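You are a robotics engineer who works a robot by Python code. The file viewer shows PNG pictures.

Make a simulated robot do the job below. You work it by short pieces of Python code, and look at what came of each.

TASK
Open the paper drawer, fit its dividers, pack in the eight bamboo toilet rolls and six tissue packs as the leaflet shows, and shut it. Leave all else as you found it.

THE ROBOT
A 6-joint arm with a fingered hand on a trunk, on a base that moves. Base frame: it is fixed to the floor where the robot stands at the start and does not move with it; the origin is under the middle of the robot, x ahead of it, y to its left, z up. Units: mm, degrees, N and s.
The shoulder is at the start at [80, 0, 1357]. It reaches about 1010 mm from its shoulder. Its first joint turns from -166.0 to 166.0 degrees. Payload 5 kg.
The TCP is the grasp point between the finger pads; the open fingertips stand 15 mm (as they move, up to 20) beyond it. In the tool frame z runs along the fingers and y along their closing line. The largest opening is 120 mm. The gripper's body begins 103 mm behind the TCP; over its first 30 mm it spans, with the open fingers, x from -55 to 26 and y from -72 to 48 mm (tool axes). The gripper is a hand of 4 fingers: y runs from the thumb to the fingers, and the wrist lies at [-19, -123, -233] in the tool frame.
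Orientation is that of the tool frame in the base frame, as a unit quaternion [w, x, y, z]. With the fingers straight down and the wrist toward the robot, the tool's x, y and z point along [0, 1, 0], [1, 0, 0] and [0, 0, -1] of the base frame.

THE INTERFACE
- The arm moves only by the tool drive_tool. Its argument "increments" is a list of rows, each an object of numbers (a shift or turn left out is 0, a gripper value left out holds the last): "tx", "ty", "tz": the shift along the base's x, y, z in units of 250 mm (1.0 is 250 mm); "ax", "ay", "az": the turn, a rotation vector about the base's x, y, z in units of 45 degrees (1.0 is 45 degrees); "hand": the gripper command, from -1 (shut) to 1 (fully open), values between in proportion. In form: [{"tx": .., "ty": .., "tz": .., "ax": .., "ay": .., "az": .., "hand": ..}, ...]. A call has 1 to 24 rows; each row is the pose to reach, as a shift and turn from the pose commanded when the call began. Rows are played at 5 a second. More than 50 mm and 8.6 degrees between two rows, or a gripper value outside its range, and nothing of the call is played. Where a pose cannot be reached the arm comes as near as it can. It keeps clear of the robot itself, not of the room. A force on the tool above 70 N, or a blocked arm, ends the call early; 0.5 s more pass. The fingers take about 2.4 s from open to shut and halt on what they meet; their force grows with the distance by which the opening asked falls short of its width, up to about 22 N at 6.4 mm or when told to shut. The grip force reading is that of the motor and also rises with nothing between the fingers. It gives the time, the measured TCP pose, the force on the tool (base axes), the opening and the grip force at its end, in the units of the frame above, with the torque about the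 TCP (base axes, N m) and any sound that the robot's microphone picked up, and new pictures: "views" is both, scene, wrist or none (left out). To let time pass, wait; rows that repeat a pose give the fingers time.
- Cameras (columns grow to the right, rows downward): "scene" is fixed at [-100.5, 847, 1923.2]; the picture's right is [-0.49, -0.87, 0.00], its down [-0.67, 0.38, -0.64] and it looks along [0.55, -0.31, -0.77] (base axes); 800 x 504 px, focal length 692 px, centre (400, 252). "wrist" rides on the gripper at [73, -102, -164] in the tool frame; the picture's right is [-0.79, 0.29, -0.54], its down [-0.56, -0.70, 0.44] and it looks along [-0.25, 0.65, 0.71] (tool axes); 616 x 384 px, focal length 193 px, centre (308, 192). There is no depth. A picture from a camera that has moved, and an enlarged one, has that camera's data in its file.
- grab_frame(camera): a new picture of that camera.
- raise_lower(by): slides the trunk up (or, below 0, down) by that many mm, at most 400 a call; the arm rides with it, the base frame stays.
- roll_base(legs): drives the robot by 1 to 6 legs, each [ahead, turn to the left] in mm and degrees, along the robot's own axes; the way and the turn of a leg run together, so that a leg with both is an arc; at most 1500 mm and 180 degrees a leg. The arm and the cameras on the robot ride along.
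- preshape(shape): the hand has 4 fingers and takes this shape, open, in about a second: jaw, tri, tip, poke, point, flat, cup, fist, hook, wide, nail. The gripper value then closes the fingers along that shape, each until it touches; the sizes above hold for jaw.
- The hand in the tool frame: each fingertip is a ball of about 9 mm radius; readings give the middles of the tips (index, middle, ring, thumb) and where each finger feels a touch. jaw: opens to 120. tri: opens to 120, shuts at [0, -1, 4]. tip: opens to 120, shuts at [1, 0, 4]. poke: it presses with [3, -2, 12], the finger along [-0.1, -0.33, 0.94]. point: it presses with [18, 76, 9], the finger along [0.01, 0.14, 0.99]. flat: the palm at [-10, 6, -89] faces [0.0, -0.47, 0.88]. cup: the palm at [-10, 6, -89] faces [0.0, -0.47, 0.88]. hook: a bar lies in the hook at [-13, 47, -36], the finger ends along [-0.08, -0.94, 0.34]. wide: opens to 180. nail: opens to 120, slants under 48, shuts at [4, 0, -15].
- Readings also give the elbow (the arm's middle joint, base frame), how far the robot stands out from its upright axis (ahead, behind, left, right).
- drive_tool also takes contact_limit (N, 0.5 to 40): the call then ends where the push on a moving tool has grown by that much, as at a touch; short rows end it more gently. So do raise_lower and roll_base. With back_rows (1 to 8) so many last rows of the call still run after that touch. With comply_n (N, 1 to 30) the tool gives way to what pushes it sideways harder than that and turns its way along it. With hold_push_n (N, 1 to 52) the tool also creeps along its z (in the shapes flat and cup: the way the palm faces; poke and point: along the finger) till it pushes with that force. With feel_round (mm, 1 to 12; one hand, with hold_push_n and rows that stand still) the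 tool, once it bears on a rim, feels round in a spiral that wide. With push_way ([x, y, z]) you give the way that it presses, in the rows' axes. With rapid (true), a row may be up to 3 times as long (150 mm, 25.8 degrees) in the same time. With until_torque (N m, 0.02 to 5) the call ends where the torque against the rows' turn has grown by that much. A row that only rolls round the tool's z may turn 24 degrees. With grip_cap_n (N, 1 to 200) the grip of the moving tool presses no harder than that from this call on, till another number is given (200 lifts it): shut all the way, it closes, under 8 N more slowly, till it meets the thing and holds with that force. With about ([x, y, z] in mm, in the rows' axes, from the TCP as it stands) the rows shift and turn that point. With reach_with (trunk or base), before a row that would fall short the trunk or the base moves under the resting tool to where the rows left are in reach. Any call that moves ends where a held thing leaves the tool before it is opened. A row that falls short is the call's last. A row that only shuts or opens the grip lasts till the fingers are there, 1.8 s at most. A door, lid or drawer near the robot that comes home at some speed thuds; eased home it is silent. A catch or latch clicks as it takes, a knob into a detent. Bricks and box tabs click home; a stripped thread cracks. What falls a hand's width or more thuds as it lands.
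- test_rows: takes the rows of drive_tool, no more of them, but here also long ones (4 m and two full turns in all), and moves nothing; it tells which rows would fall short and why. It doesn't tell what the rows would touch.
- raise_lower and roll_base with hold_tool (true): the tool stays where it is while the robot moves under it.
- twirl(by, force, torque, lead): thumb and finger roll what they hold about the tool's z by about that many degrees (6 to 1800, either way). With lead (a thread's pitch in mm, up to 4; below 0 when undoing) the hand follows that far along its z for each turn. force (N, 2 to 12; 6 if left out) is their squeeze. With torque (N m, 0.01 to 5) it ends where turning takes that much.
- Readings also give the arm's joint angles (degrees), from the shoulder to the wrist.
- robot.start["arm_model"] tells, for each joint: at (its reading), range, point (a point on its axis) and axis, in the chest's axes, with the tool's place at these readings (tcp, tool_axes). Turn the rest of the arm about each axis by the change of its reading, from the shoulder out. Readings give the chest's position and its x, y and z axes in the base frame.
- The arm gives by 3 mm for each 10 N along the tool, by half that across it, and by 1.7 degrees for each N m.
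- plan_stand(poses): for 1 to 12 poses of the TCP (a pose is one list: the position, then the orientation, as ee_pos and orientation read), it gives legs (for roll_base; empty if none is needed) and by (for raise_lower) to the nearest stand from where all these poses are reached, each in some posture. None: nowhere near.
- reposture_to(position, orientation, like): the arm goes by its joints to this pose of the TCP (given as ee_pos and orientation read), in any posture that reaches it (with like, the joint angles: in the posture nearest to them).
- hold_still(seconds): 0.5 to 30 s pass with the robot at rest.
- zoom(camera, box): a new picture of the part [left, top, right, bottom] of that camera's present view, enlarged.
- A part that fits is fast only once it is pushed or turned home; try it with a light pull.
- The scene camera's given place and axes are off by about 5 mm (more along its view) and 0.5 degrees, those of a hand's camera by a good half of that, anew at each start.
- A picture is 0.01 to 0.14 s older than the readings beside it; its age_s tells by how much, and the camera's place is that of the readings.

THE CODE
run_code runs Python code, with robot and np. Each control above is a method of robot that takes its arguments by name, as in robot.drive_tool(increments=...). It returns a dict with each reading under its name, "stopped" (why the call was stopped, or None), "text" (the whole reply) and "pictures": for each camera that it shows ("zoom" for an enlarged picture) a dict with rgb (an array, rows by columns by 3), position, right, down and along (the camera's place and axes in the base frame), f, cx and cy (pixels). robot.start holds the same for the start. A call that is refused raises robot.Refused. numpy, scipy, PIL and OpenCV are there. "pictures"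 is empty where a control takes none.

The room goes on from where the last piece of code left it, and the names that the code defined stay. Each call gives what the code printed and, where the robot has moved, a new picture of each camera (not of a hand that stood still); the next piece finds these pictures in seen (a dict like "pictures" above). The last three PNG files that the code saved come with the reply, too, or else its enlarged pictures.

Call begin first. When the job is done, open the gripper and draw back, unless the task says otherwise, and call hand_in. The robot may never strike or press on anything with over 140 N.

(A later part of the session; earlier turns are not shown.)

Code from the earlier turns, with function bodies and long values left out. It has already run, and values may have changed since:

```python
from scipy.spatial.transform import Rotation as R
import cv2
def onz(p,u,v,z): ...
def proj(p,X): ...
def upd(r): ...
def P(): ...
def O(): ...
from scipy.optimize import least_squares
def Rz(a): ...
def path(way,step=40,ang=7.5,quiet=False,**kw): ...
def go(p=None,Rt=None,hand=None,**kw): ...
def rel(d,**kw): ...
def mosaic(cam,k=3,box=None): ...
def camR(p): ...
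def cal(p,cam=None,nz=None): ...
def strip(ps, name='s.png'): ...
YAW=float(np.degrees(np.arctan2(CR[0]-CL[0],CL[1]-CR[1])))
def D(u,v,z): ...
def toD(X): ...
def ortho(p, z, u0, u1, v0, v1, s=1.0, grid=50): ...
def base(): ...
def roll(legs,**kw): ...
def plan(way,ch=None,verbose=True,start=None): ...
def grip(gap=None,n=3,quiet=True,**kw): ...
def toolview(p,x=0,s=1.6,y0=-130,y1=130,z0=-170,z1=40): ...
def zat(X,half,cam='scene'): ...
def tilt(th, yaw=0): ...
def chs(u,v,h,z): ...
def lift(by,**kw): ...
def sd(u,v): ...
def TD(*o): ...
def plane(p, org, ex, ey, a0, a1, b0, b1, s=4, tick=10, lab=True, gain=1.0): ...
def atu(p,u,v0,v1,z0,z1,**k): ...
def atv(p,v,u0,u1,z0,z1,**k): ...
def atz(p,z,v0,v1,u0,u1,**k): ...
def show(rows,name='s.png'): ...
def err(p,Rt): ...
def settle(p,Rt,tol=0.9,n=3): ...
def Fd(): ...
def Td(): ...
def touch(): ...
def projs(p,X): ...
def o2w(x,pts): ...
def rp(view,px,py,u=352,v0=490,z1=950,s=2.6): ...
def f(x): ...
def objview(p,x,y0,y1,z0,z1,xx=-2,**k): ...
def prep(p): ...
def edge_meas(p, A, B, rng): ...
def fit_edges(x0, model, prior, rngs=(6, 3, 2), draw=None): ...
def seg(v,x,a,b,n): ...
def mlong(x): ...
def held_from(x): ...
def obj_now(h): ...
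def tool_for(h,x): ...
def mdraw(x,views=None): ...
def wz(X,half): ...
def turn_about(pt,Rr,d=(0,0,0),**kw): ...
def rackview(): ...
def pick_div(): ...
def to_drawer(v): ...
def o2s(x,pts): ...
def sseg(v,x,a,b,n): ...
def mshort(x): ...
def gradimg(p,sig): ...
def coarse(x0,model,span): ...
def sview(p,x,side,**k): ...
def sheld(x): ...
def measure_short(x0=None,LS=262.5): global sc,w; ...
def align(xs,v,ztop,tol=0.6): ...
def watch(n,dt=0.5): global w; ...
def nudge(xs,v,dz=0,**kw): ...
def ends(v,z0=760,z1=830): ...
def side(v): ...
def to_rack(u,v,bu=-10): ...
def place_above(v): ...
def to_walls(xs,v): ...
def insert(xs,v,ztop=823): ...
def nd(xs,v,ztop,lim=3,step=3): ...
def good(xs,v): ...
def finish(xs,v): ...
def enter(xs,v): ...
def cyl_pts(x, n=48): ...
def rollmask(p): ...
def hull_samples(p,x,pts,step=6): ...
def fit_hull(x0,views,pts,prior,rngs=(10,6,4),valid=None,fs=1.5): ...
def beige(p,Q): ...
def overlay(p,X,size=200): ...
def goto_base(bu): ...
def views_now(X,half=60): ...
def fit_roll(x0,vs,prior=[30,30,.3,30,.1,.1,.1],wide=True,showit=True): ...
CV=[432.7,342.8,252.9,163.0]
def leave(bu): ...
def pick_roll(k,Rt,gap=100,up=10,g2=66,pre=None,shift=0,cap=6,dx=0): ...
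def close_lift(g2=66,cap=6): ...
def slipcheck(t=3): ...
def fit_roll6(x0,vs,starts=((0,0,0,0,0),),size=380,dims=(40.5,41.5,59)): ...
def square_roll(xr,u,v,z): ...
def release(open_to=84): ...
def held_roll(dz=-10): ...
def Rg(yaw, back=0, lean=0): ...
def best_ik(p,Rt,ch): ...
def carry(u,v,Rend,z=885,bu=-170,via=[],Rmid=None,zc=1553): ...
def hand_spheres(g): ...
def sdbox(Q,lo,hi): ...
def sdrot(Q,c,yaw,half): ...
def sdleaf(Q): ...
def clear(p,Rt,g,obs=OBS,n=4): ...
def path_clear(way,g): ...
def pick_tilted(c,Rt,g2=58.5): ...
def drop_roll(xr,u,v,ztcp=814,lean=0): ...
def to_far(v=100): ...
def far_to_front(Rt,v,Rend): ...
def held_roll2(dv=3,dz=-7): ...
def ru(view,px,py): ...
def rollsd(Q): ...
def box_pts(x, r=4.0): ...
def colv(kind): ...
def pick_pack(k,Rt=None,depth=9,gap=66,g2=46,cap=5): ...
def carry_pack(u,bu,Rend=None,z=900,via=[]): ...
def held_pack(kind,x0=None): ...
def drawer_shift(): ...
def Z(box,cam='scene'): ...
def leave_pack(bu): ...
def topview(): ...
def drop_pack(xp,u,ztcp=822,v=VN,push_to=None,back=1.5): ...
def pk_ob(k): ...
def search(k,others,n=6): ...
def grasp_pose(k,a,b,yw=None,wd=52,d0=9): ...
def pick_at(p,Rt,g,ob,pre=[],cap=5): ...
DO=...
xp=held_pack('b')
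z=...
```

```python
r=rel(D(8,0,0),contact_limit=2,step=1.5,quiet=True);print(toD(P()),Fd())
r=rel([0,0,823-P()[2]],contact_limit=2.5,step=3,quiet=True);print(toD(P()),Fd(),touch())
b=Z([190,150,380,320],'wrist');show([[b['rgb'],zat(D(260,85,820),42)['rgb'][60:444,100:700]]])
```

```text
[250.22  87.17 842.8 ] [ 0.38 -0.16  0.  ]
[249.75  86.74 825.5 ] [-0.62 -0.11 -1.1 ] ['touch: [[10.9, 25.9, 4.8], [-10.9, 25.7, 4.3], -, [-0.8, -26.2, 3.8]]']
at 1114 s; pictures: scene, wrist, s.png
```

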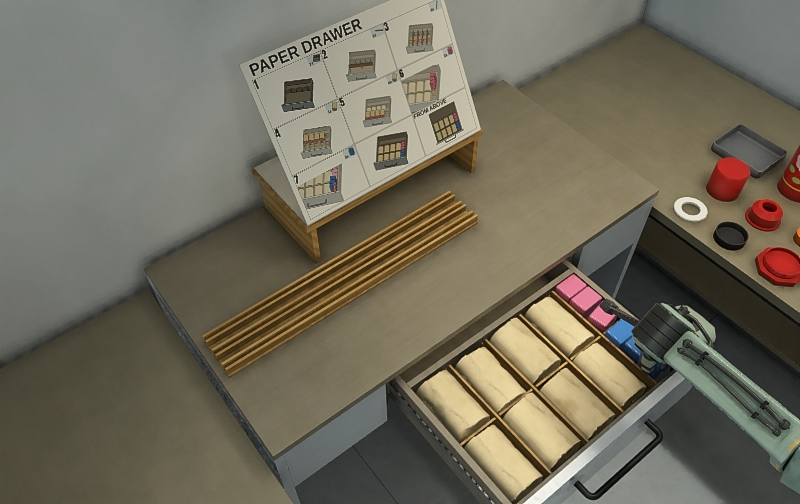

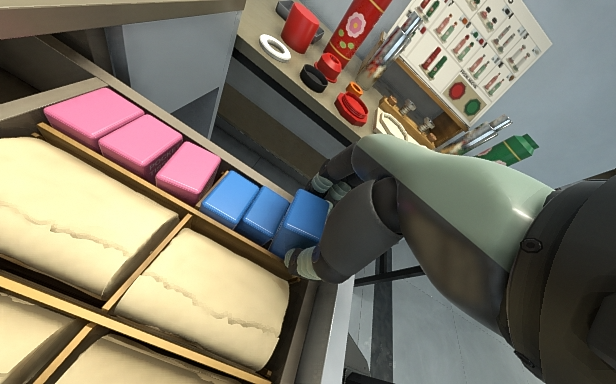

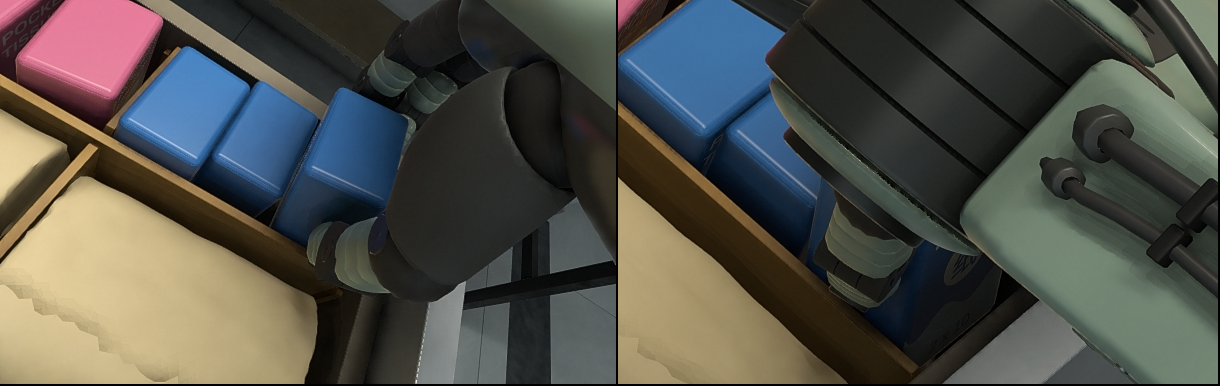

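```python
vs=[zat(D(260,85,820),42),Z([220,160,370,310],'wrist')]
full=lambda y: np.r_[y[:4],19,26,42.5,y[4:6]];pts=lambda y: box_pts(full(y))
# top face corners picked in the wrist close-up
def ff(y):
    Rr=Rz(y[3])*R.from_rotvec(np.radians([y[5],y[4],0]));o=[]
    for m,uv in [([17.8,-24.8,41.3],(338,89)),([-17.8,-24.8,41.3],(410,116)),([17.8,24.8,41.3],(303,172))]:
        o+=list(projs(b,Rz(YAW).apply(Rr.apply([m])+y[:3]))[0]-uv)
    gp=Rr.inv().apply(toD(P())-y[:3])
    return np.r_[o,gp[1]*3,y[3]*1.0,y[5]*1.0]
s_=least_squares(ff,[250,87,805,0,10,0]);print(s_.x,s_.fun)
y,e=fit_hull(s_.x,vs[1:],pts,[3,1,3,2,5,2],rngs=(8,5,4),valid=colv('b'),fs=2);print(y,e)
show([[overlay(p,pts(y),450) for p in vs]])
```

```text
[252.72  87.3  809.81   0.58  17.72   2.64] [ 1.02 -1.1   0.4   0.26 -1.32  1.07  0.49  0.58  2.64]
[255.78  86.87 807.79  -1.35  12.72   5.06] 0.46610626561983937
at 1114 s; pictures: s.png
```

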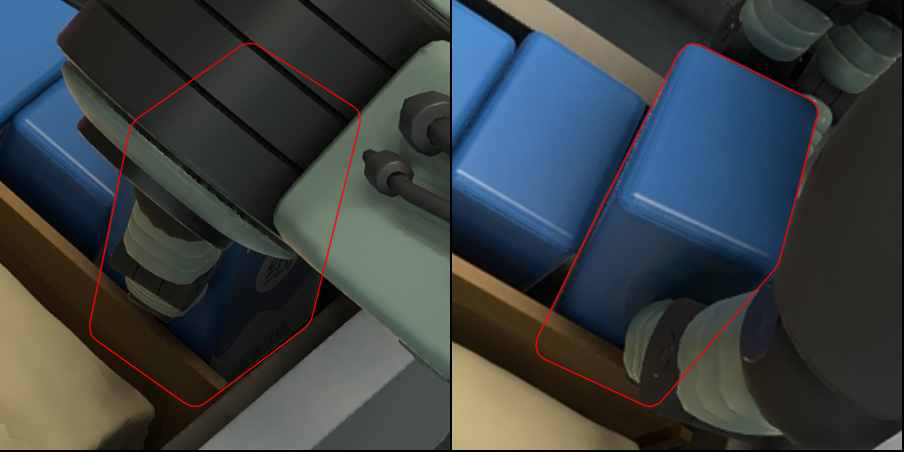

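```python
Rr=Rz(YAW)*(Rz(y[3])*R.from_rotvec(np.radians([y[5]*0.8,y[4]*0.95,0]))).inv()*Rz(-YAW)
pt=D(*y[:3]);d=D(250-y[0],85.5-y[1],2)
p1=pt+Rr.apply(P()-pt)+d;R1=Rr*O()
DO.pop('p2',None);print(toD(p1),clear(p1,R1,60,DO,3))
if clear(p1,R1,60,DO,1)[0][0]>=0:
    r=go(p1,R1,step=2,ang=2,contact_limit=2.5);print(toD(P()),Fd())
    vs=[zat(D(260,85,820),42),Z([220,160,370,310],'wrist')]
    y2,e=fit_hull(np.r_[250,85.5,y[2]+2,0,0,0],vs[1:],pts,[3,1,3,2,5,2],rngs=(20,12,8,4),valid=colv('b'),fs=2);print(y2,e)
    show([[overlay(p,pts(y2),350) for p in vs]])
```

```text
[240.4   86.42 825.82] [(5, 'wallR', 10), (6, 'front', 11), (11, 'roll', 0)]
clock:1116.3 | ee_pos:[227.4, 121.0, 825.1] | wrist_force:[0.2, -0.2, -0.8] | ft_torque:[0.04, 0.01, -0.03] | finger_gap:48.5 | grip_force:4.9 | joint angles:[6.8, -5.0, 0.0, 82.9, -45.3, -65.8, 101.6] | elbow:[-190.6, 239.9, 1143.7] | STOP: None
    ['touch: [[11.0, 26.0, 5.3], [-10.7, 26.1, 3.6], -, [0.5, -26.0, 4.0]]', "joints allow a turn about the tool's z of: [100.0, -40.0]"]
[242.64  86.47 825.1 ] [ 0.17 -0.23 -0.8 ]
[249.82  78.05 804.62   1.91  -0.29  -7.04] 0.729145147983544
at 1116 s; pictures: scene, wrist, s.png
```

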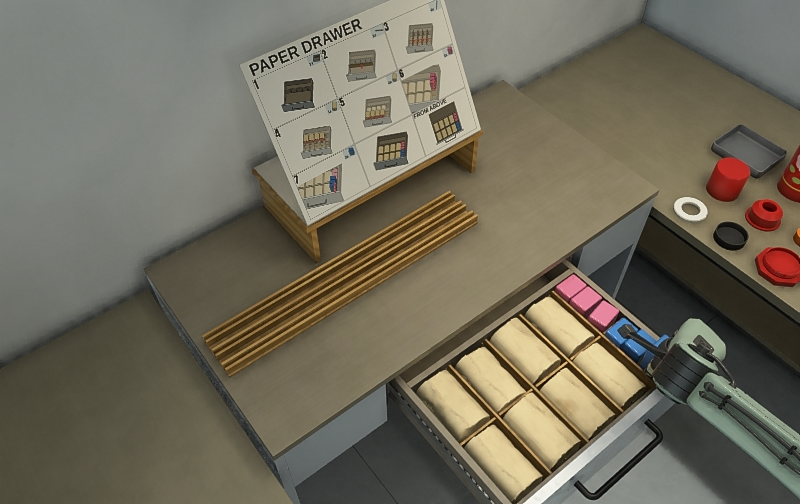

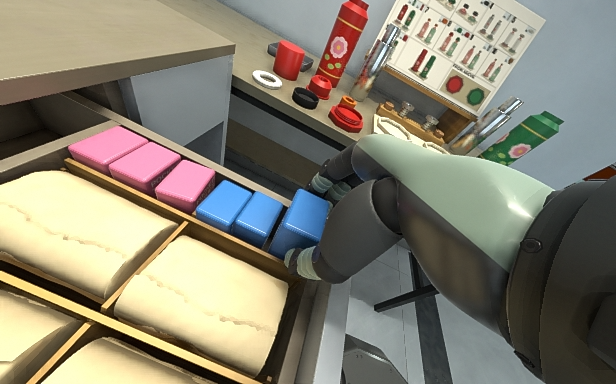

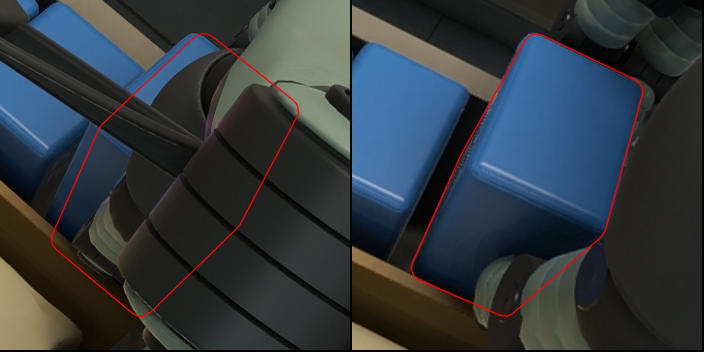

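```python
r=rel([0,0,-2.5],contact_limit=2,step=1.5,quiet=True)
r=upd(robot.drive_tool(increments=[{'hand':float(g/60-1)} for g in (52,55,58,61,61,61)]));print(r['text'].split('\n')[-3:])
rel(D(5,0,65),step=10,quiet=True)
c=toD(P());way=[(D(c[0]+30,100,930),Rg(-60),None),(D(380,-20,1000),Rg(-10),None)]
assert plan(way);path(way,quiet=True)
z=zat(D(355,85,800),62);show([[atz(z,809,130,40,215,495,s=2.2,tick=20),z['rgb']]])
```

```text
['stands out: [525.0, 296.0, 338.0, 338.0]', 'chest position: [-274.1, 226.7, 1551.0]', 'chest axes: [[0.9876, 0.1567, 0.0], [-0.1567, 0.9876, 0.0], [0.0, 0.0, 1.0]]']
maxerr 0.0 min [  8.  -6.   0.  88. -38. -76. -25.] max [ 35.  18.   0. 102.  15. -68.  79.] elbow zmin 1142
at 1124 s; pictures: scene, wrist, s.png
```

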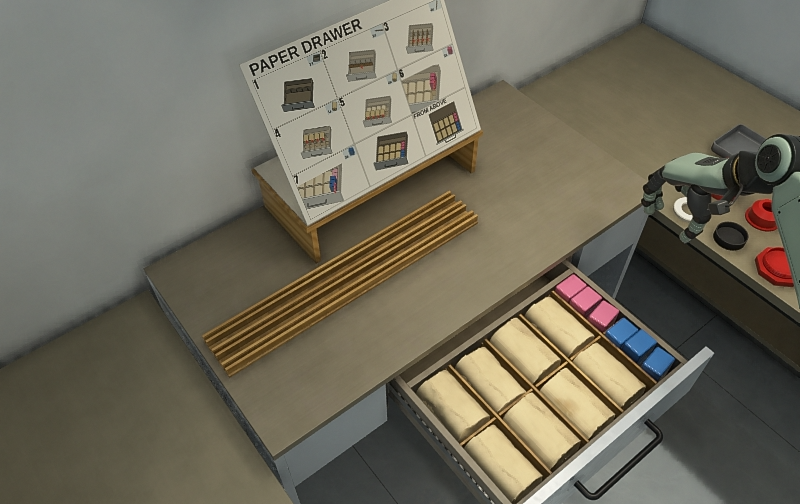

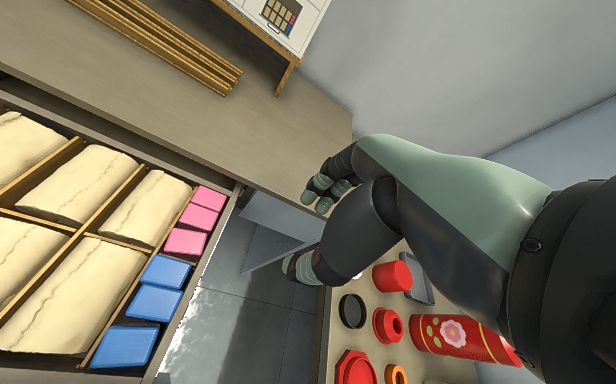

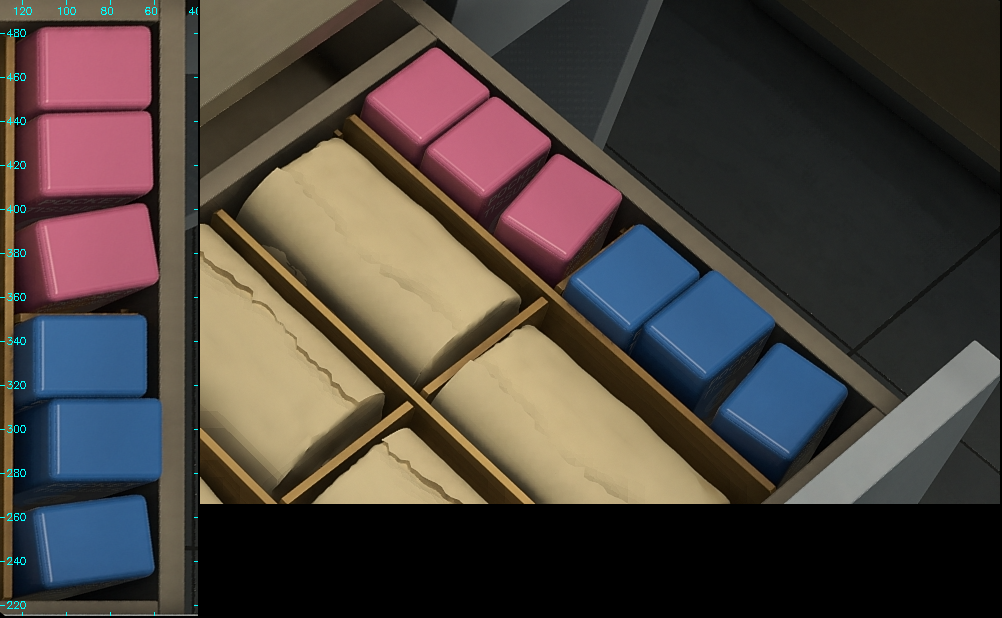

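```python
goto_base(-170)
SV=[]
for pp,yw in [((400,20,1000),20),((400,130,1000),20),((400,240,1000),20)]:
    way=[(D(*pp),Rg(yw),None)];assert plan(way,verbose=False);path(way,quiet=True);upd(robot.hold_still(seconds=0.5));SV.append(cal(mosaic('wrist',3,[0,130,400,384])))
def hp(im):
    g=cv2.cvtColor(im,cv2.COLOR_RGB2GRAY).astype(np.float32);g=cv2.GaussianBlur(g,(0,0),1)-cv2.GaussianBlur(g,(0,0),5);return g
def sweep(p,q,u0,u1,v0,v1,zs=np.arange(785,840,1.0)):
    sc_=[]
    for z in zs:
        a=hp(atz(p,z,v1,v0,u0,u1,s=2,tick=0));b=hp(atz(q,z,v1,v0,u0,u1,s=2,tick=0));sc_.append((a*b).sum()/np.sqrt((a*a).sum()*(b*b).sum()+1e-6))
    i=int(np.argmax(sc_));return zs[i],round(float(sc_[i]),2)
for i,v in enumerate(CV):
    p,q=(SV[1],SV[2]) if i<2 else (SV[0],SV[1])
    print(v,[sweep(p,q,u-24,u+24,v-24,v+24) for u in (262,317,392,447)])
show([[atz(p,805,490,40,215,495,s=1.25,tick=0) for p in SV[:2]]])
```

```text
432.7 [(np.float64(807.0), 0.31), (np.float64(806.0), 0.87), (np.float64(785.0), 0.71), (np.float64(799.0), 0.54)]
342.8 [(np.float64(805.0), 0.43), (np.float64(805.0), 0.45), (np.float64(806.0), 0.89), (np.float64(805.0), 0.79)]
252.9 [(np.float64(805.0), 0.66), (np.float64(806.0), 0.7), (np.float64(789.0), 0.88), (np.float64(802.0), 0.72)]
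163.0 [(np.float64(808.0), 0.94), (np.float64(808.0), 0.93), (np.float64(809.0), 0.82), (np.float64(809.0), 0.77)]
at 1130 s; pictures: scene, wrist, s.png
```

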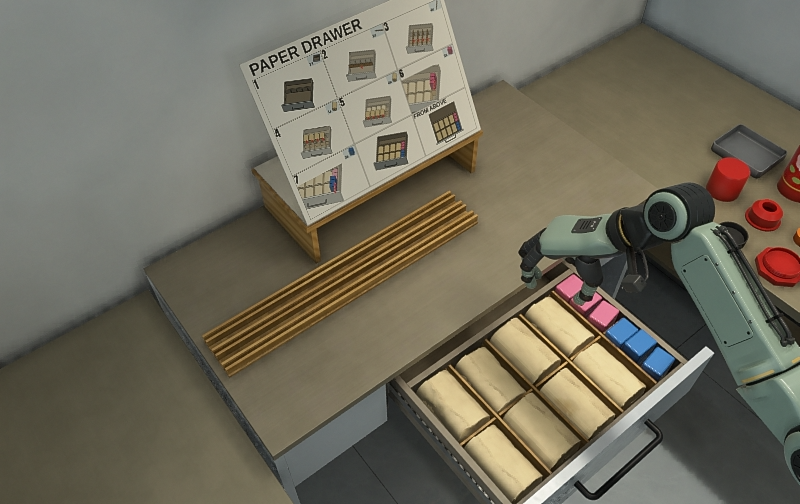

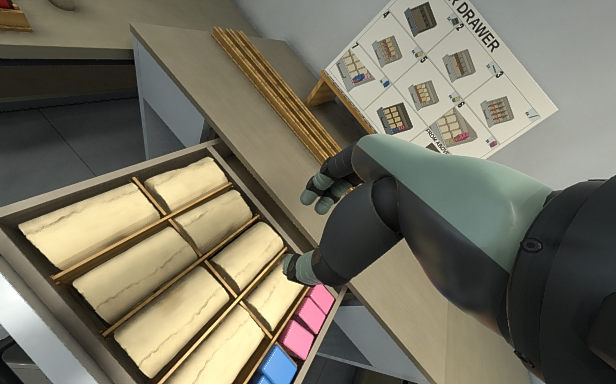

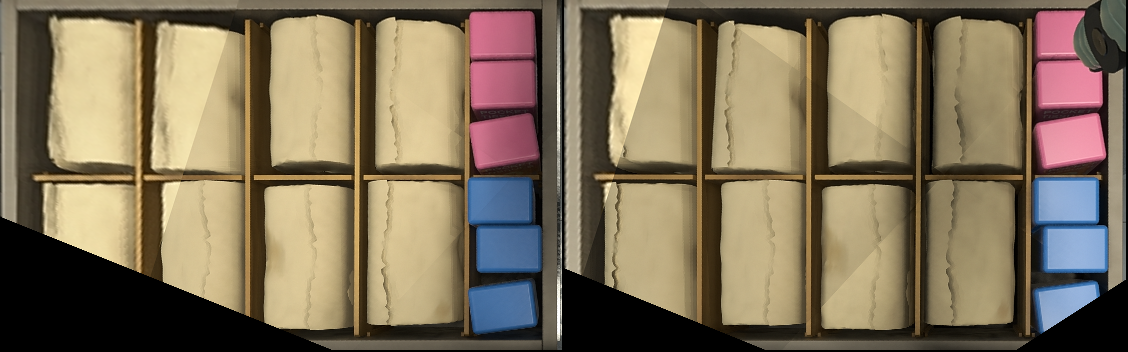

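```python
r=upd(robot.preshape(shape='poke'));print(r['fingertips'])
tipc=np.array(r['fingertips'][0])
def square_pack(u):
    Rt=Rg(0);off=Rt.apply(tipc)
    way=[(D(u,132,880)-off,Rt,None),(D(u,132,830)-off,Rt,None)]
    assert plan(way,verbose=False);path(way,quiet=True,step=25);settle(D(u,132,830)-off,Rt,tol=1,n=2)
    r=rel([0,0,-22.3],contact_limit=2,step=3,quiet=True)
    if not r['stopped']:
        r=rel(D(0,-15,0),contact_limit=1.8,step=1.0,quiet=True);print(toD(P()+off),Fd(),touch())
        rel(D(0,6,1),quiet=True)
    rel([0,0,60],quiet=True,step=15)
square_pack(387)
go(D(400,-20,980),Rg(-10),quiet=True)
z=zat(D(355,85,800),62);show([[atz(z,809,130,40,215,495,s=2.2,tick=20)]])
```

```text
[[2.6, 3.7, 4.6], [-12.0, -3.5, -49.1], [-32.7, -7.8, -58.1], [12.4, -1.1, -46.8]]
at [383.39 129.87 834.6 ] rot err [0.26 0.22 0.37]
[385.43 118.47 807.1 ] [0.63 0.82 0.7 ] ['touch: [[-4.4, 3.2, 3.5], -, -, -]']
at 1144 s; pictures: scene, wrist, s.png
```

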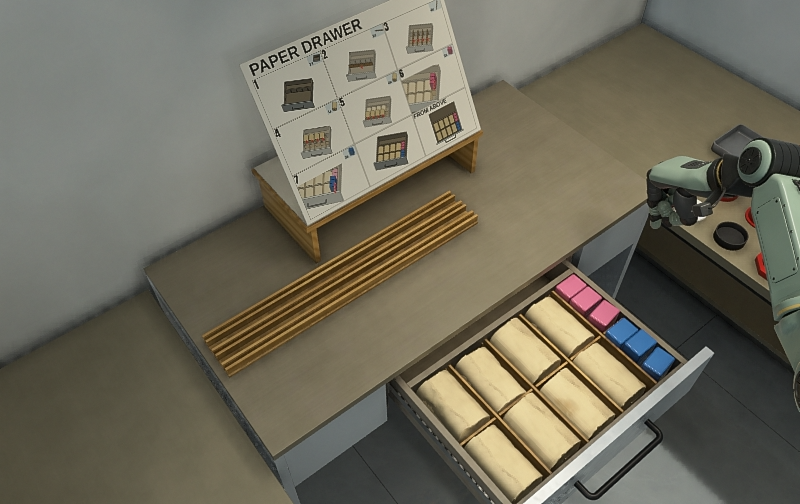

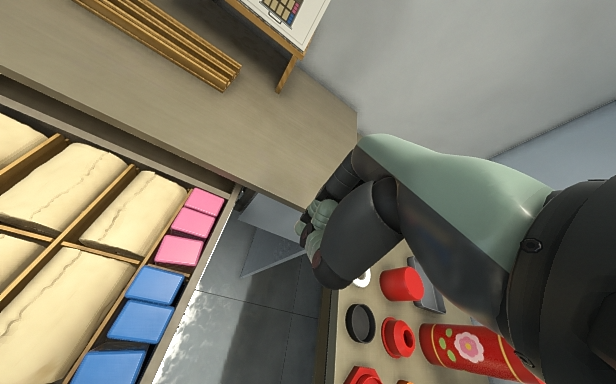

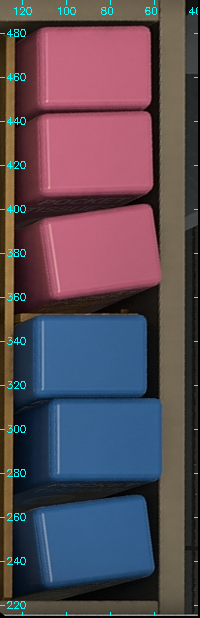

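```python
def square_pack(u,dv=-17):
    Rt=Rg(0);off=Rt.apply(tipc)
    way=[(D(u,131,890)-off,Rt,None),(D(u,131,830)-off,Rt,None)]
    assert plan(way,verbose=False);path(way,quiet=True,step=25);settle(D(u,131,830)-off,Rt,tol=1,n=2)
    r=rel([0,0,-22.3],contact_limit=2,step=3,quiet=True)
    if not r['stopped']:
        r=rel(D(0,dv,0),contact_limit=2.2,step=1.0,quiet=True);print(toD(P()+off),Fd(),touch())
        rel(D(0,7,1),quiet=True)
    rel([0,0,70],quiet=True,step=15)
square_pack(392)
go(D(400,130,930),Rg(0),quiet=True);goto_base(-260)
square_pack(259)
go(D(330,-20,980),Rg(-10),quiet=True)
z=zat(D(355,85,800),62);show([[atz(z,809,130,40,215,495,s=2.2,tick=20),z['rgb']]])
```

```text
at [388.35 129.24 834.9 ] rot err [ 0.    0.   -0.04]
[392.43 115.92 808.7 ] [-1.05 -0.25 -0.3 ] []
at [255.26 127.47 834.2 ] rot err [0.   0.   0.05]
[258.18 114.52 806.9 ] [ 1.22  0.02 -0.6 ] ['touch: [[-3.7, 0.3, 3.8], -, -, -]']
at 1169 s; pictures: scene, wrist, s.png
```

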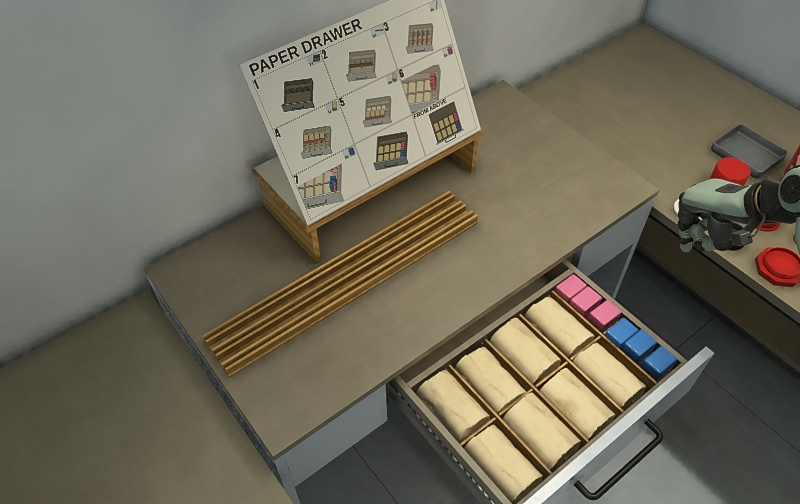

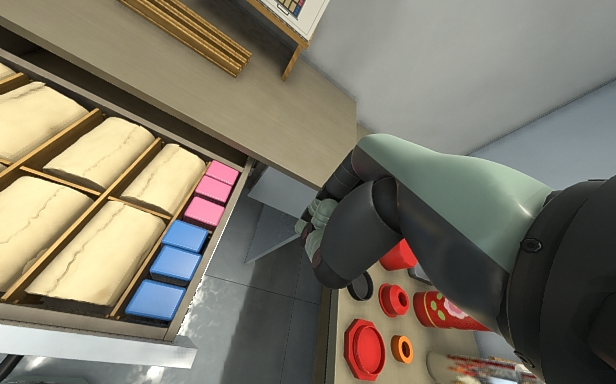

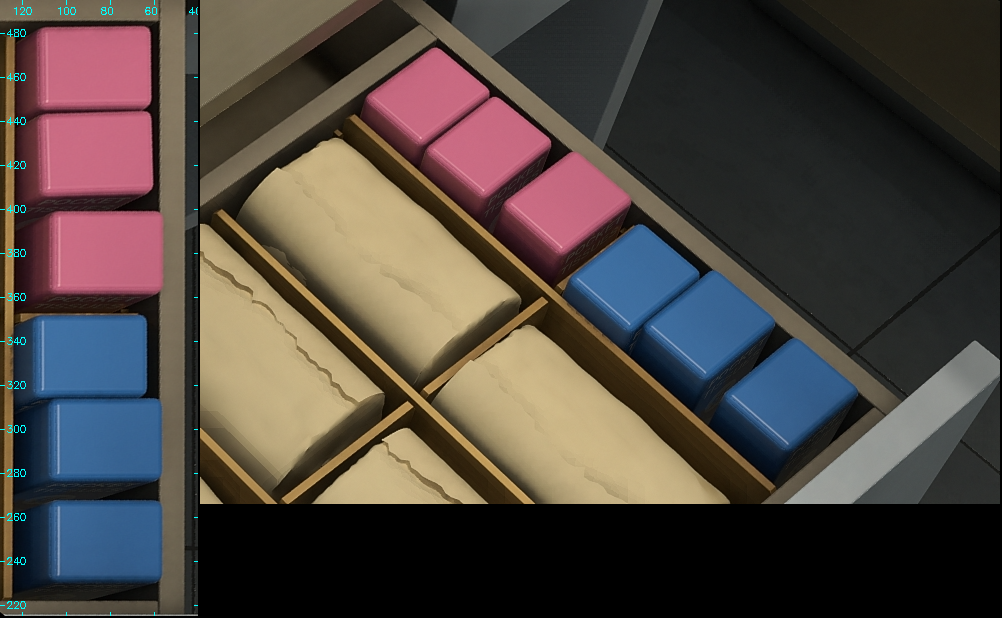

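```python
z=Z([395,255,725,504]);print(drawer_shift())
zh=zat(D(156,266,773),45);print(toD(onz(zh,*proj(zh,D(156.5,266,773)),773)))
show([[z['rgb'],atz(zh,773,380,150,135,200,s=2,tick=10)]])
r=upd(robot.preshape(shape='jaw'));grip(36,n=4,grip_cap_n=14)
go(D(300,272,1000),tilt(90),quiet=True)
goto_base(-520);print(toD(P()))
way=[(D(60,272,1200),tilt(75),None),(D(110,272,1290),tilt(55),None)]
print(plan(way))
```

```text
(np.float64(6.25), np.float64(209.75))
[156.5 266.  773. ]
[ 41.59 269.92 999.3 ]
maxerr 0.0 min [  2.  -1.   0. 120.   1. -90.  -2.] max [  3.   7.   0. 139.   2. -73.  -1.] elbow zmin 1144
True
at 1177 s; pictures: scene, wrist, s.png
```

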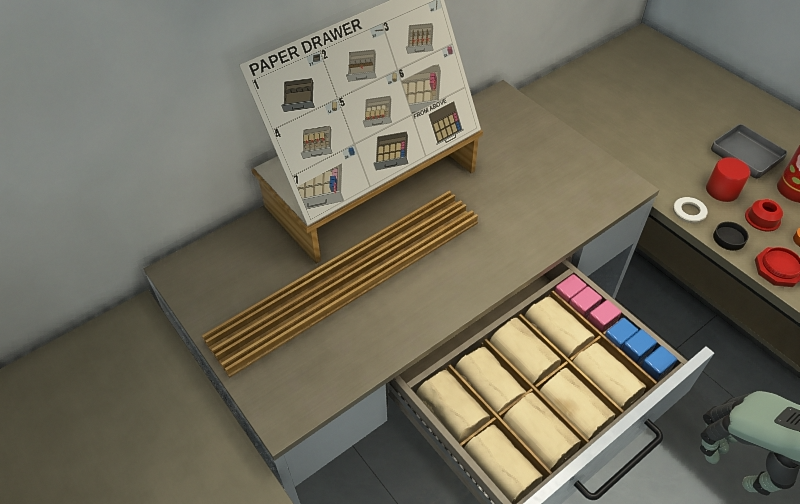

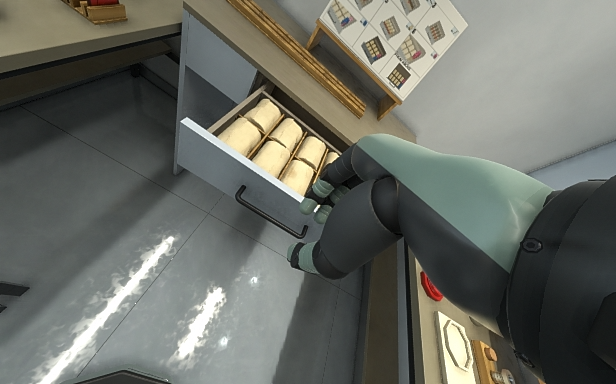

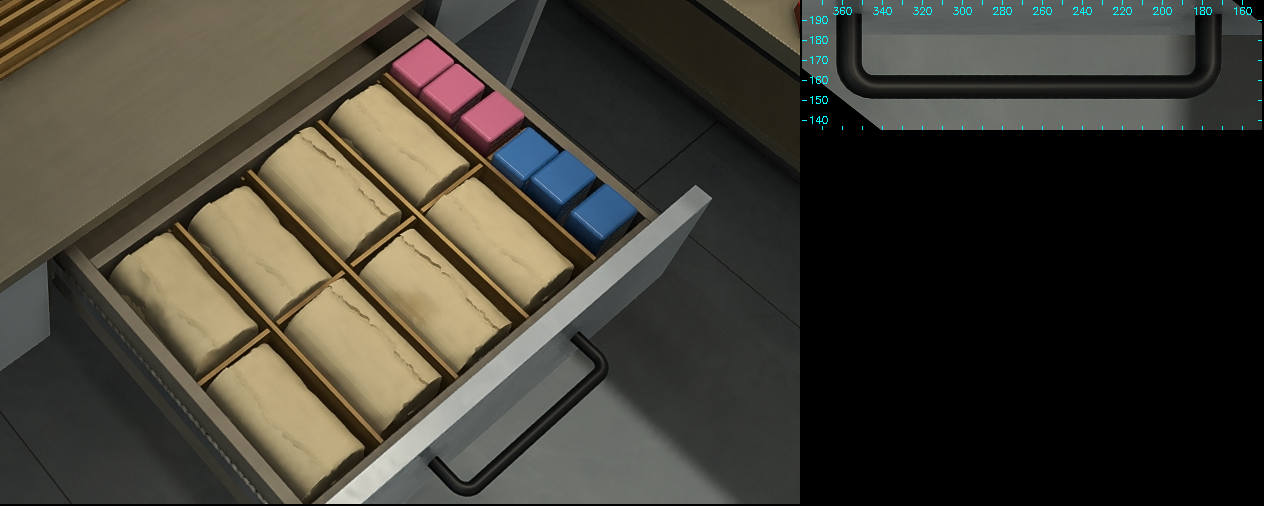

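```python
r=robot.hold_still(seconds=0.5)
print(r['text'])
print(toD(P()), base())
g=robot.grab_frame(camera='scene')
from PIL import Image
Image.fromarray(g['pictures']['scene']['rgb']).save('s.png')
```

```text
clock: 1177.2
ee_pos: [1.8, 272.6, 999.8]
orientation: [-0.003, 0.653, 0.757, 0.002]
wrist_force: [1.0, -0.2, 0.1]
mean force: [-0.1, 0.6, -0.14]
ft_torque: [-0.01, -0.04, -0.02]
finger_gap: 37.0
grip_force: 0.0
shape: jaw
fingertips: [[8.1, 26.6, 5.9], [-13.9, 26.8, 4.1], [-34.9, 27.8, 0.3], [0.6, -28.5, 3.3]]
joint angles: [2.8, -1.8, 0.0, 113.4, 1.6, -74.8, -1.9]
elbow: [-446.5, 200.3, 1143.1]
trunk travel left (down, up): [-831.0, 9.0]
robot x, y, heading: [-549.5, 183.9, 9.3]
stands out: [633.0, 296.0, 338.0, 338.0]
chest position: [-549.5, 182.3, 1552.1]
chest axes: [[0.9874, 0.1581, -0.0008], [-0.1581, 0.9874, 0.0], [0.0008, 0.0001, 1.0]]
[ 41.59 269.92 999.3 ] [-516.73  262.22    0.9 ]
at 1177 s; pictures: scene, wrist, s.png
```

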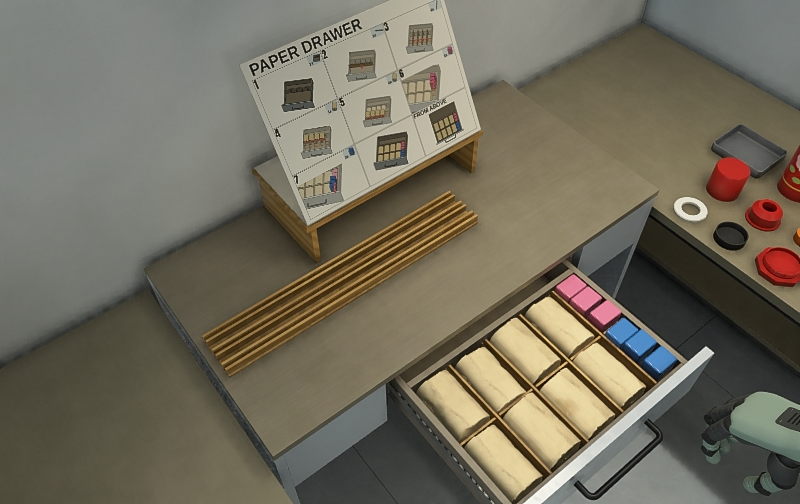

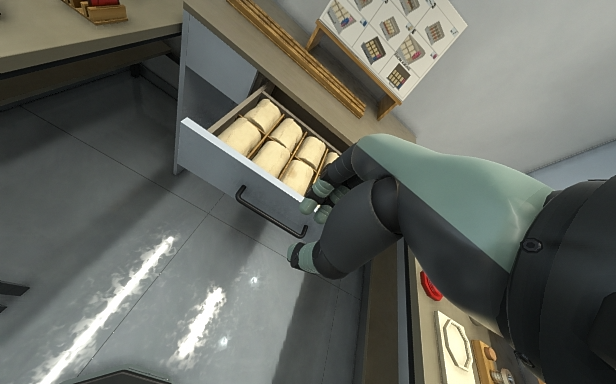

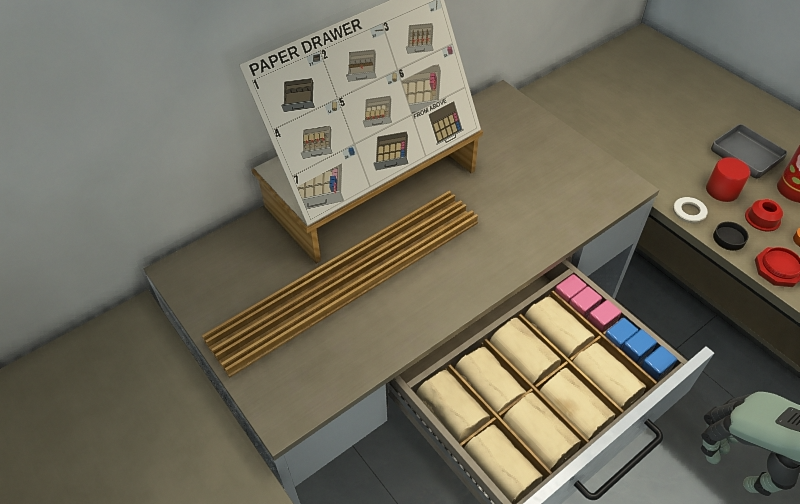

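```python
a=robot.zoom(camera='scene',box=[360,85,490,180])['pictures']['zoom']['rgb']
b=robot.zoom(camera='scene',box=[390,250,720,504])['pictures']['zoom']['rgb']
Image.fromarray(a).save('a.png');Image.fromarray(b).save('b.png')
way=[(D(60,272,1200),tilt(75),None),(D(110,272,1290),tilt(55),None)]
print(plan(way))
```

```text
maxerr 0.0 min [  2.  -1.   0. 120.   1. -90.  -2.] max [  3.   7.   0. 139.   2. -73.  -1.] elbow zmin 1144
True
at 1177 s; pictures: a.png, b.png
```

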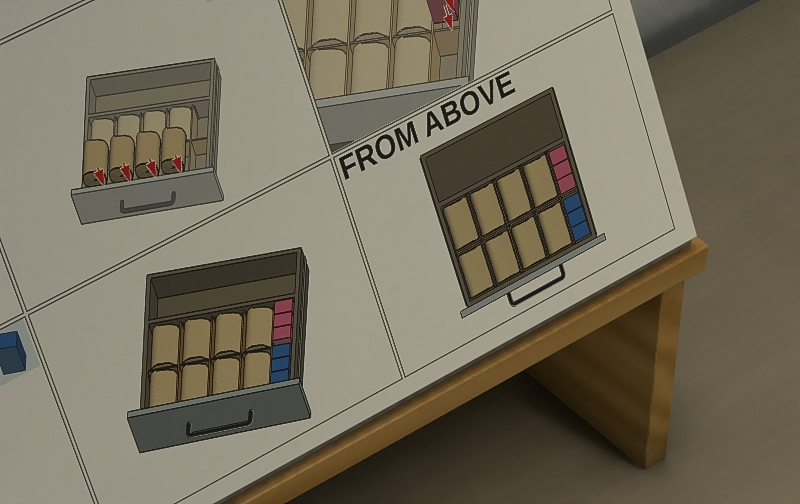

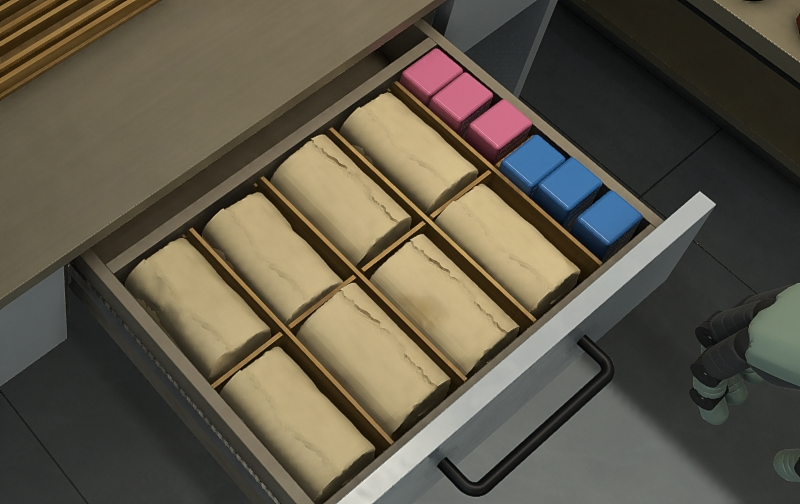

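```python
path(way)
lift(-300)
print(toD(P()))
way=[(D(130,272,1100),tilt(40),None),(D(160,272,1220),tilt(30),None)]
print(plan(way))
```

```text
clock:1179.5 | ee_pos:[67.7, 285.0, 1290.4] | wrist_force:[-0.6, -0.5, -0.6] | ft_torque:[-0.02, -0.02, 0.0] | finger_gap:37.0 | grip_force:0.1 | joint angles:[2.4, 7.1, 0.0, 138.6, 1.6, -73.8, -1.0] | elbow:[-380.9, 206.6, 1153.5] | STOP: None
    ["joints allow a turn about the tool's z of: [90.0, -90.0]"]
clock:1183.6 | ee_pos:[66.3, 285.2, 990.6] | wrist_force:[-0.4, 0.9, 0.5] | ft_torque:[0.0, -0.03, 0.02] | finger_gap:37.0 | grip_force:0.1 | joint angles:[2.3, 6.9, 0.0, 138.6, 1.5, -73.4, -0.9] | elbow:[-385.6, 207.3, 852.2] | STOP: None
chest [-551.2, 181.9, 1252.8]
[107.26 272.45 990.6 ]
maxerr 0.0 min [  2.  10.   0. 140.   1. -71.  -1.] max [  2.  27.   0. 141.   2. -68.  -0.] elbow zmin 858
True
at 1184 s; pictures: scene, wrist
```

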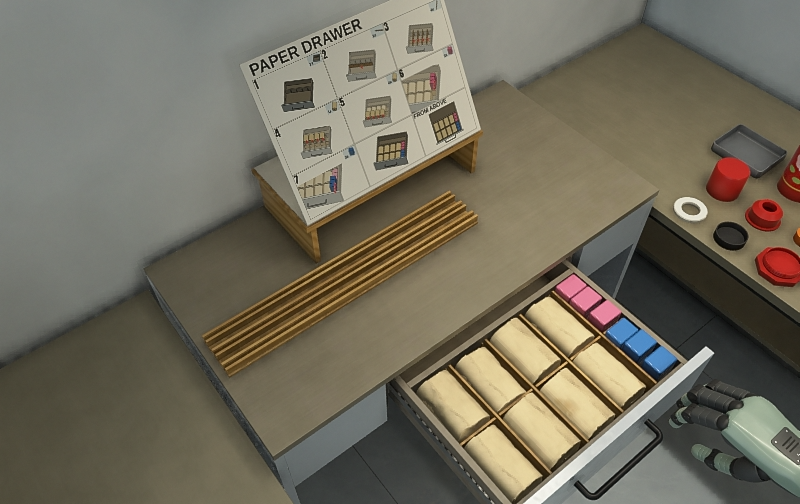

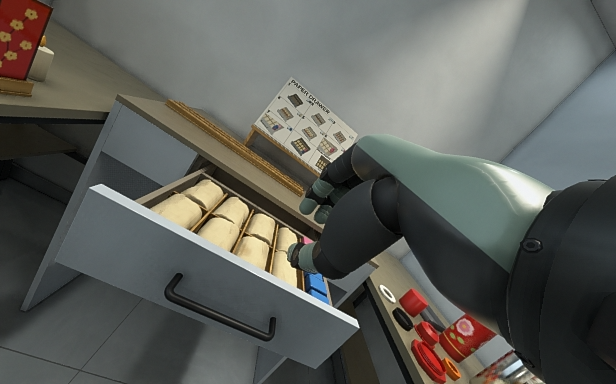

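```python
way=[(D(130,272,1100),tilt(40),None),(D(140,272,1230),tilt(30),None)]
if plan(way):
    path(way)
    lift(-300)
print(toD(P()))
tz=tilt(30).apply([0,0,1]) if hasattr(tilt(30),'apply') else tilt(30)@np.array([0,0,1])
H=D(156.5,272,773)
way=[(D(112,272,860),tilt(30),None),(H-45*tz,tilt(30),None),(H+3*tz,tilt(30),None),(H+3*tz+D(315,0,0),tilt(30),None)]
print(plan(way))
```

```text
maxerr 0.0 min [  2.  10.   0. 141.   1. -74.  -1.] max [  2.  28.   0. 143.   2. -68.  -0.] elbow zmin 858
clock:1185.4 | ee_pos:[100.4, 289.5, 1228.6] | wrist_force:[0.2, -0.6, 0.1] | ft_torque:[0.0, -0.02, 0.01] | finger_gap:37.0 | grip_force:0.1 | joint angles:[2.6, 27.9, 0.0, 143.0, 2.1, -73.9, -0.4] | elbow:[-247.1, 223.3, 909.1] | STOP: None
    ["joints allow a turn about the tool's z of: [90.0, -90.0]"]
clock:1189.5 | ee_pos:[100.6, 290.3, 931.1] | wrist_force:[-0.3, 0.7, -0.2] | ft_torque:[0.01, 0.0, -0.01] | finger_gap:37.0 | grip_force:0.1 | joint angles:[2.4, 27.4, 0.0, 142.9, 2.0, -73.2, -0.4] | elbow:[-250.5, 220.7, 611.6] | STOP: None
chest [-550.3, 182.1, 954.7]
[141.94 272.49 931.1 ]
maxerr 0.0 min [  1.   4.   0.  65.   2. -68.  -3.] max [  2.  45.   0. 146.   3. -14.  -0.] elbow zmin 551
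True
at 1190 s; pictures: scene, wrist
```

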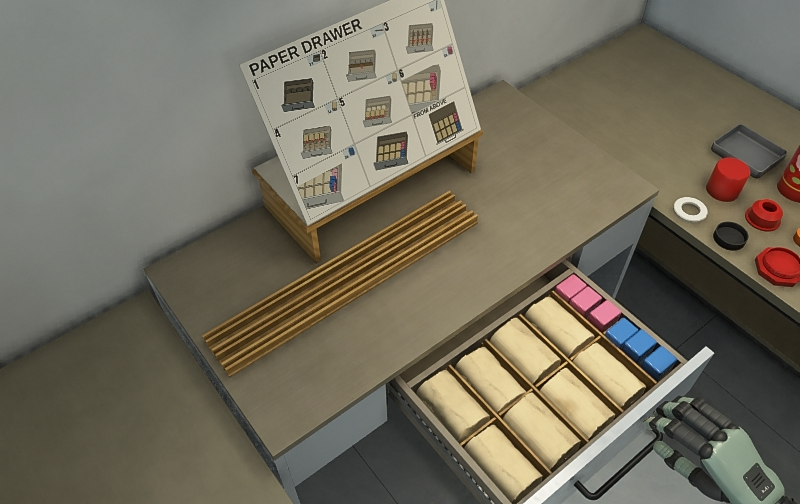

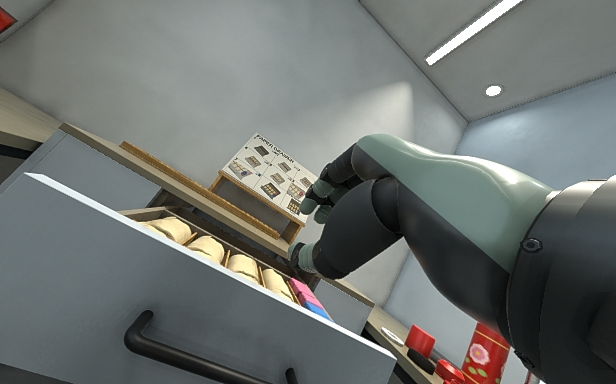

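```python
path([(D(116,272,860),tilt(30),None),(H-45*tz,tilt(30),None)],step=20)
print(toD(P()))
Z([560,380,760,504],'scene')
```

```text
clock:1191.6 | ee_pos:[77.5, 287.0, 793.6] | wrist_force:[0.2, -1.5, 0.5] | ft_torque:[-0.01, -0.01, 0.0] | finger_gap:37.0 | grip_force:0.1 | joint angles:[2.5, 3.5, 0.0, 140.7, 2.7, -47.1, -1.6] | elbow:[-407.0, 200.6, 553.2] | STOP: None
    ["joints allow a turn about the tool's z of: [110.0, -100.0]"]
[118.6 272.6 793.6]
at 1192 s; pictures: scene, wrist, 1684_zoom.png
```

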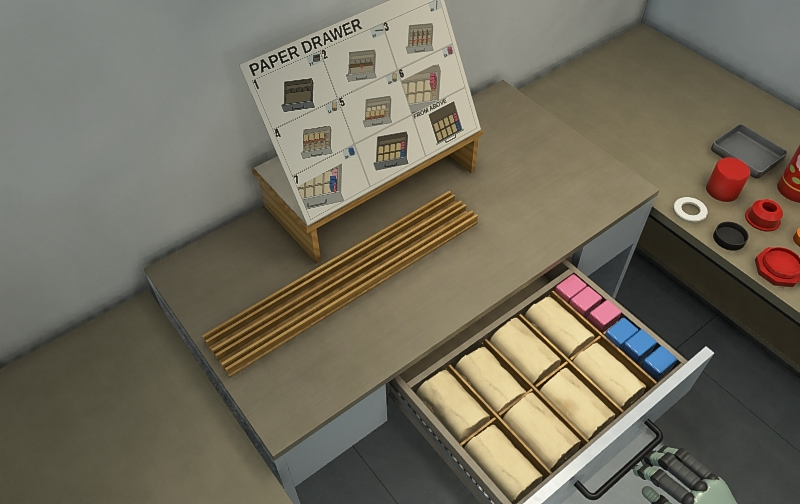

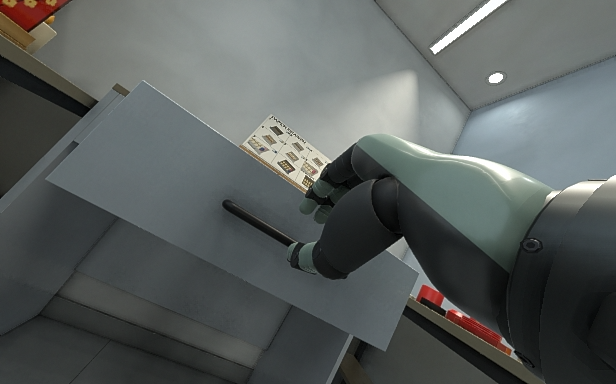

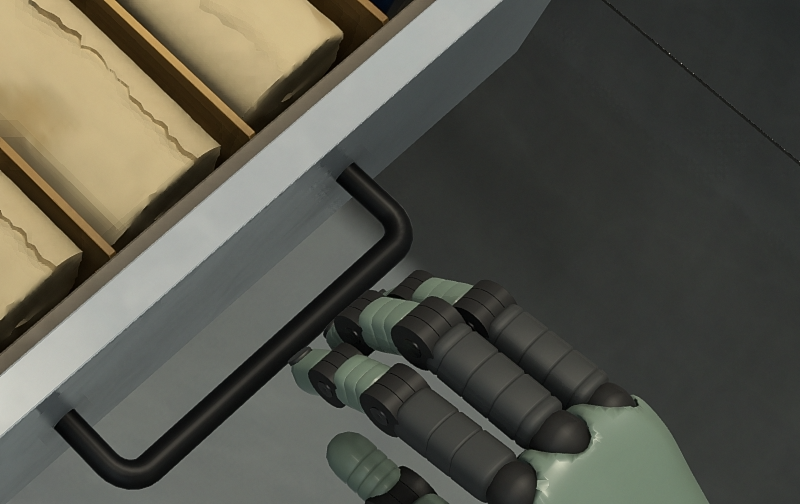

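```python
go(H+2*tz,tilt(30),step=6,contact_limit=5)
print(toD(P()))
r=grip(None,n=5,quiet=False,grip_cap_n=20)
print(r['text'])
Z([560,380,760,504],'scene')
```

```text
clock:1193.8 | ee_pos:[116.5, 290.8, 771.5] | wrist_force:[-0.7, 0.4, 0.1] | ft_torque:[0.02, 0.01, 0.01] | finger_gap:37.0 | grip_force:0.0 | joint angles:[2.6, 5.5, 0.0, 132.9, 3.1, -41.4, -2.1] | elbow:[-393.5, 206.6, 552.6] | STOP: None
    ["joints allow a turn about the tool's z of: [110.0, -110.0]"]
[157.74 270.66 771.5 ]
clock:1196.2 | ee_pos:[116.7, 291.3, 771.4] | wrist_force:[2.3, 0.7, -0.2] | ft_torque:[-0.08, -0.03, 0.07] | finger_gap:5.8 | grip_force:19.6 | joint angles:[2.7, 5.6, 0.0, 132.8, 3.3, -41.3, -2.5] | elbow:[-393.5, 206.6, 552.6] | STOP: None
    ['mean force: [0.72, 0.18, 0.44]', 'touch: [[7.2, 4.5, 3.2], [-14.8, 4.0, 2.1], [-35.5, 3.5, -0.2], [-0.4, -7.7, 0.5]]', "joints allow a turn about the tool's z of: [110.0, -110.0]"]
clock: 1196.2
ee_pos: [116.7, 291.3, 771.4]
orientation: [0.327, 0.563, 0.658, 0.379]
wrist_force: [2.3, 0.7, -0.2]
mean force: [0.72, 0.18, 0.44]
ft_torque: [-0.08, -0.03, 0.07]
finger_gap: 5.8
grip_force: 19.6
shape: jaw
fingertips: [[7.4, 8.5, 4.5], [-14.7, 10.6, 3.7], [-36.2, 10.9, -0.4], [-0.2, -13.6, 2.7]]
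touch: [[7.2, 4.5, 3.2], [-14.8, 4.0, 2.1], [-35.5, 3.5, -0.2], [-0.4, -7.7, 0.5]]
joint angles: [2.7, 5.6, 0.0, 132.8, 3.3, -41.3, -2.5]
elbow: [-393.5, 206.6, 552.6]
joints allow a turn about the tool's z of: [110.0, -110.0]
trunk travel left (down, up): [-231.0, 609.0]
robot x, y, heading: [-549.4, 183.9, 9.3]
stands out: [699.0, 296.0, 338.0, 338.0]
chest position: [-549.9, 182.2, 954.7]
chest axes: [[0.9874, 0.1581, -0.0002], [-0.1581, 0.9874, 0.0], [0.0002, 0.0, 1.0]]
at 1196 s; pictures: scene, wrist, 1688_zoom.png
```

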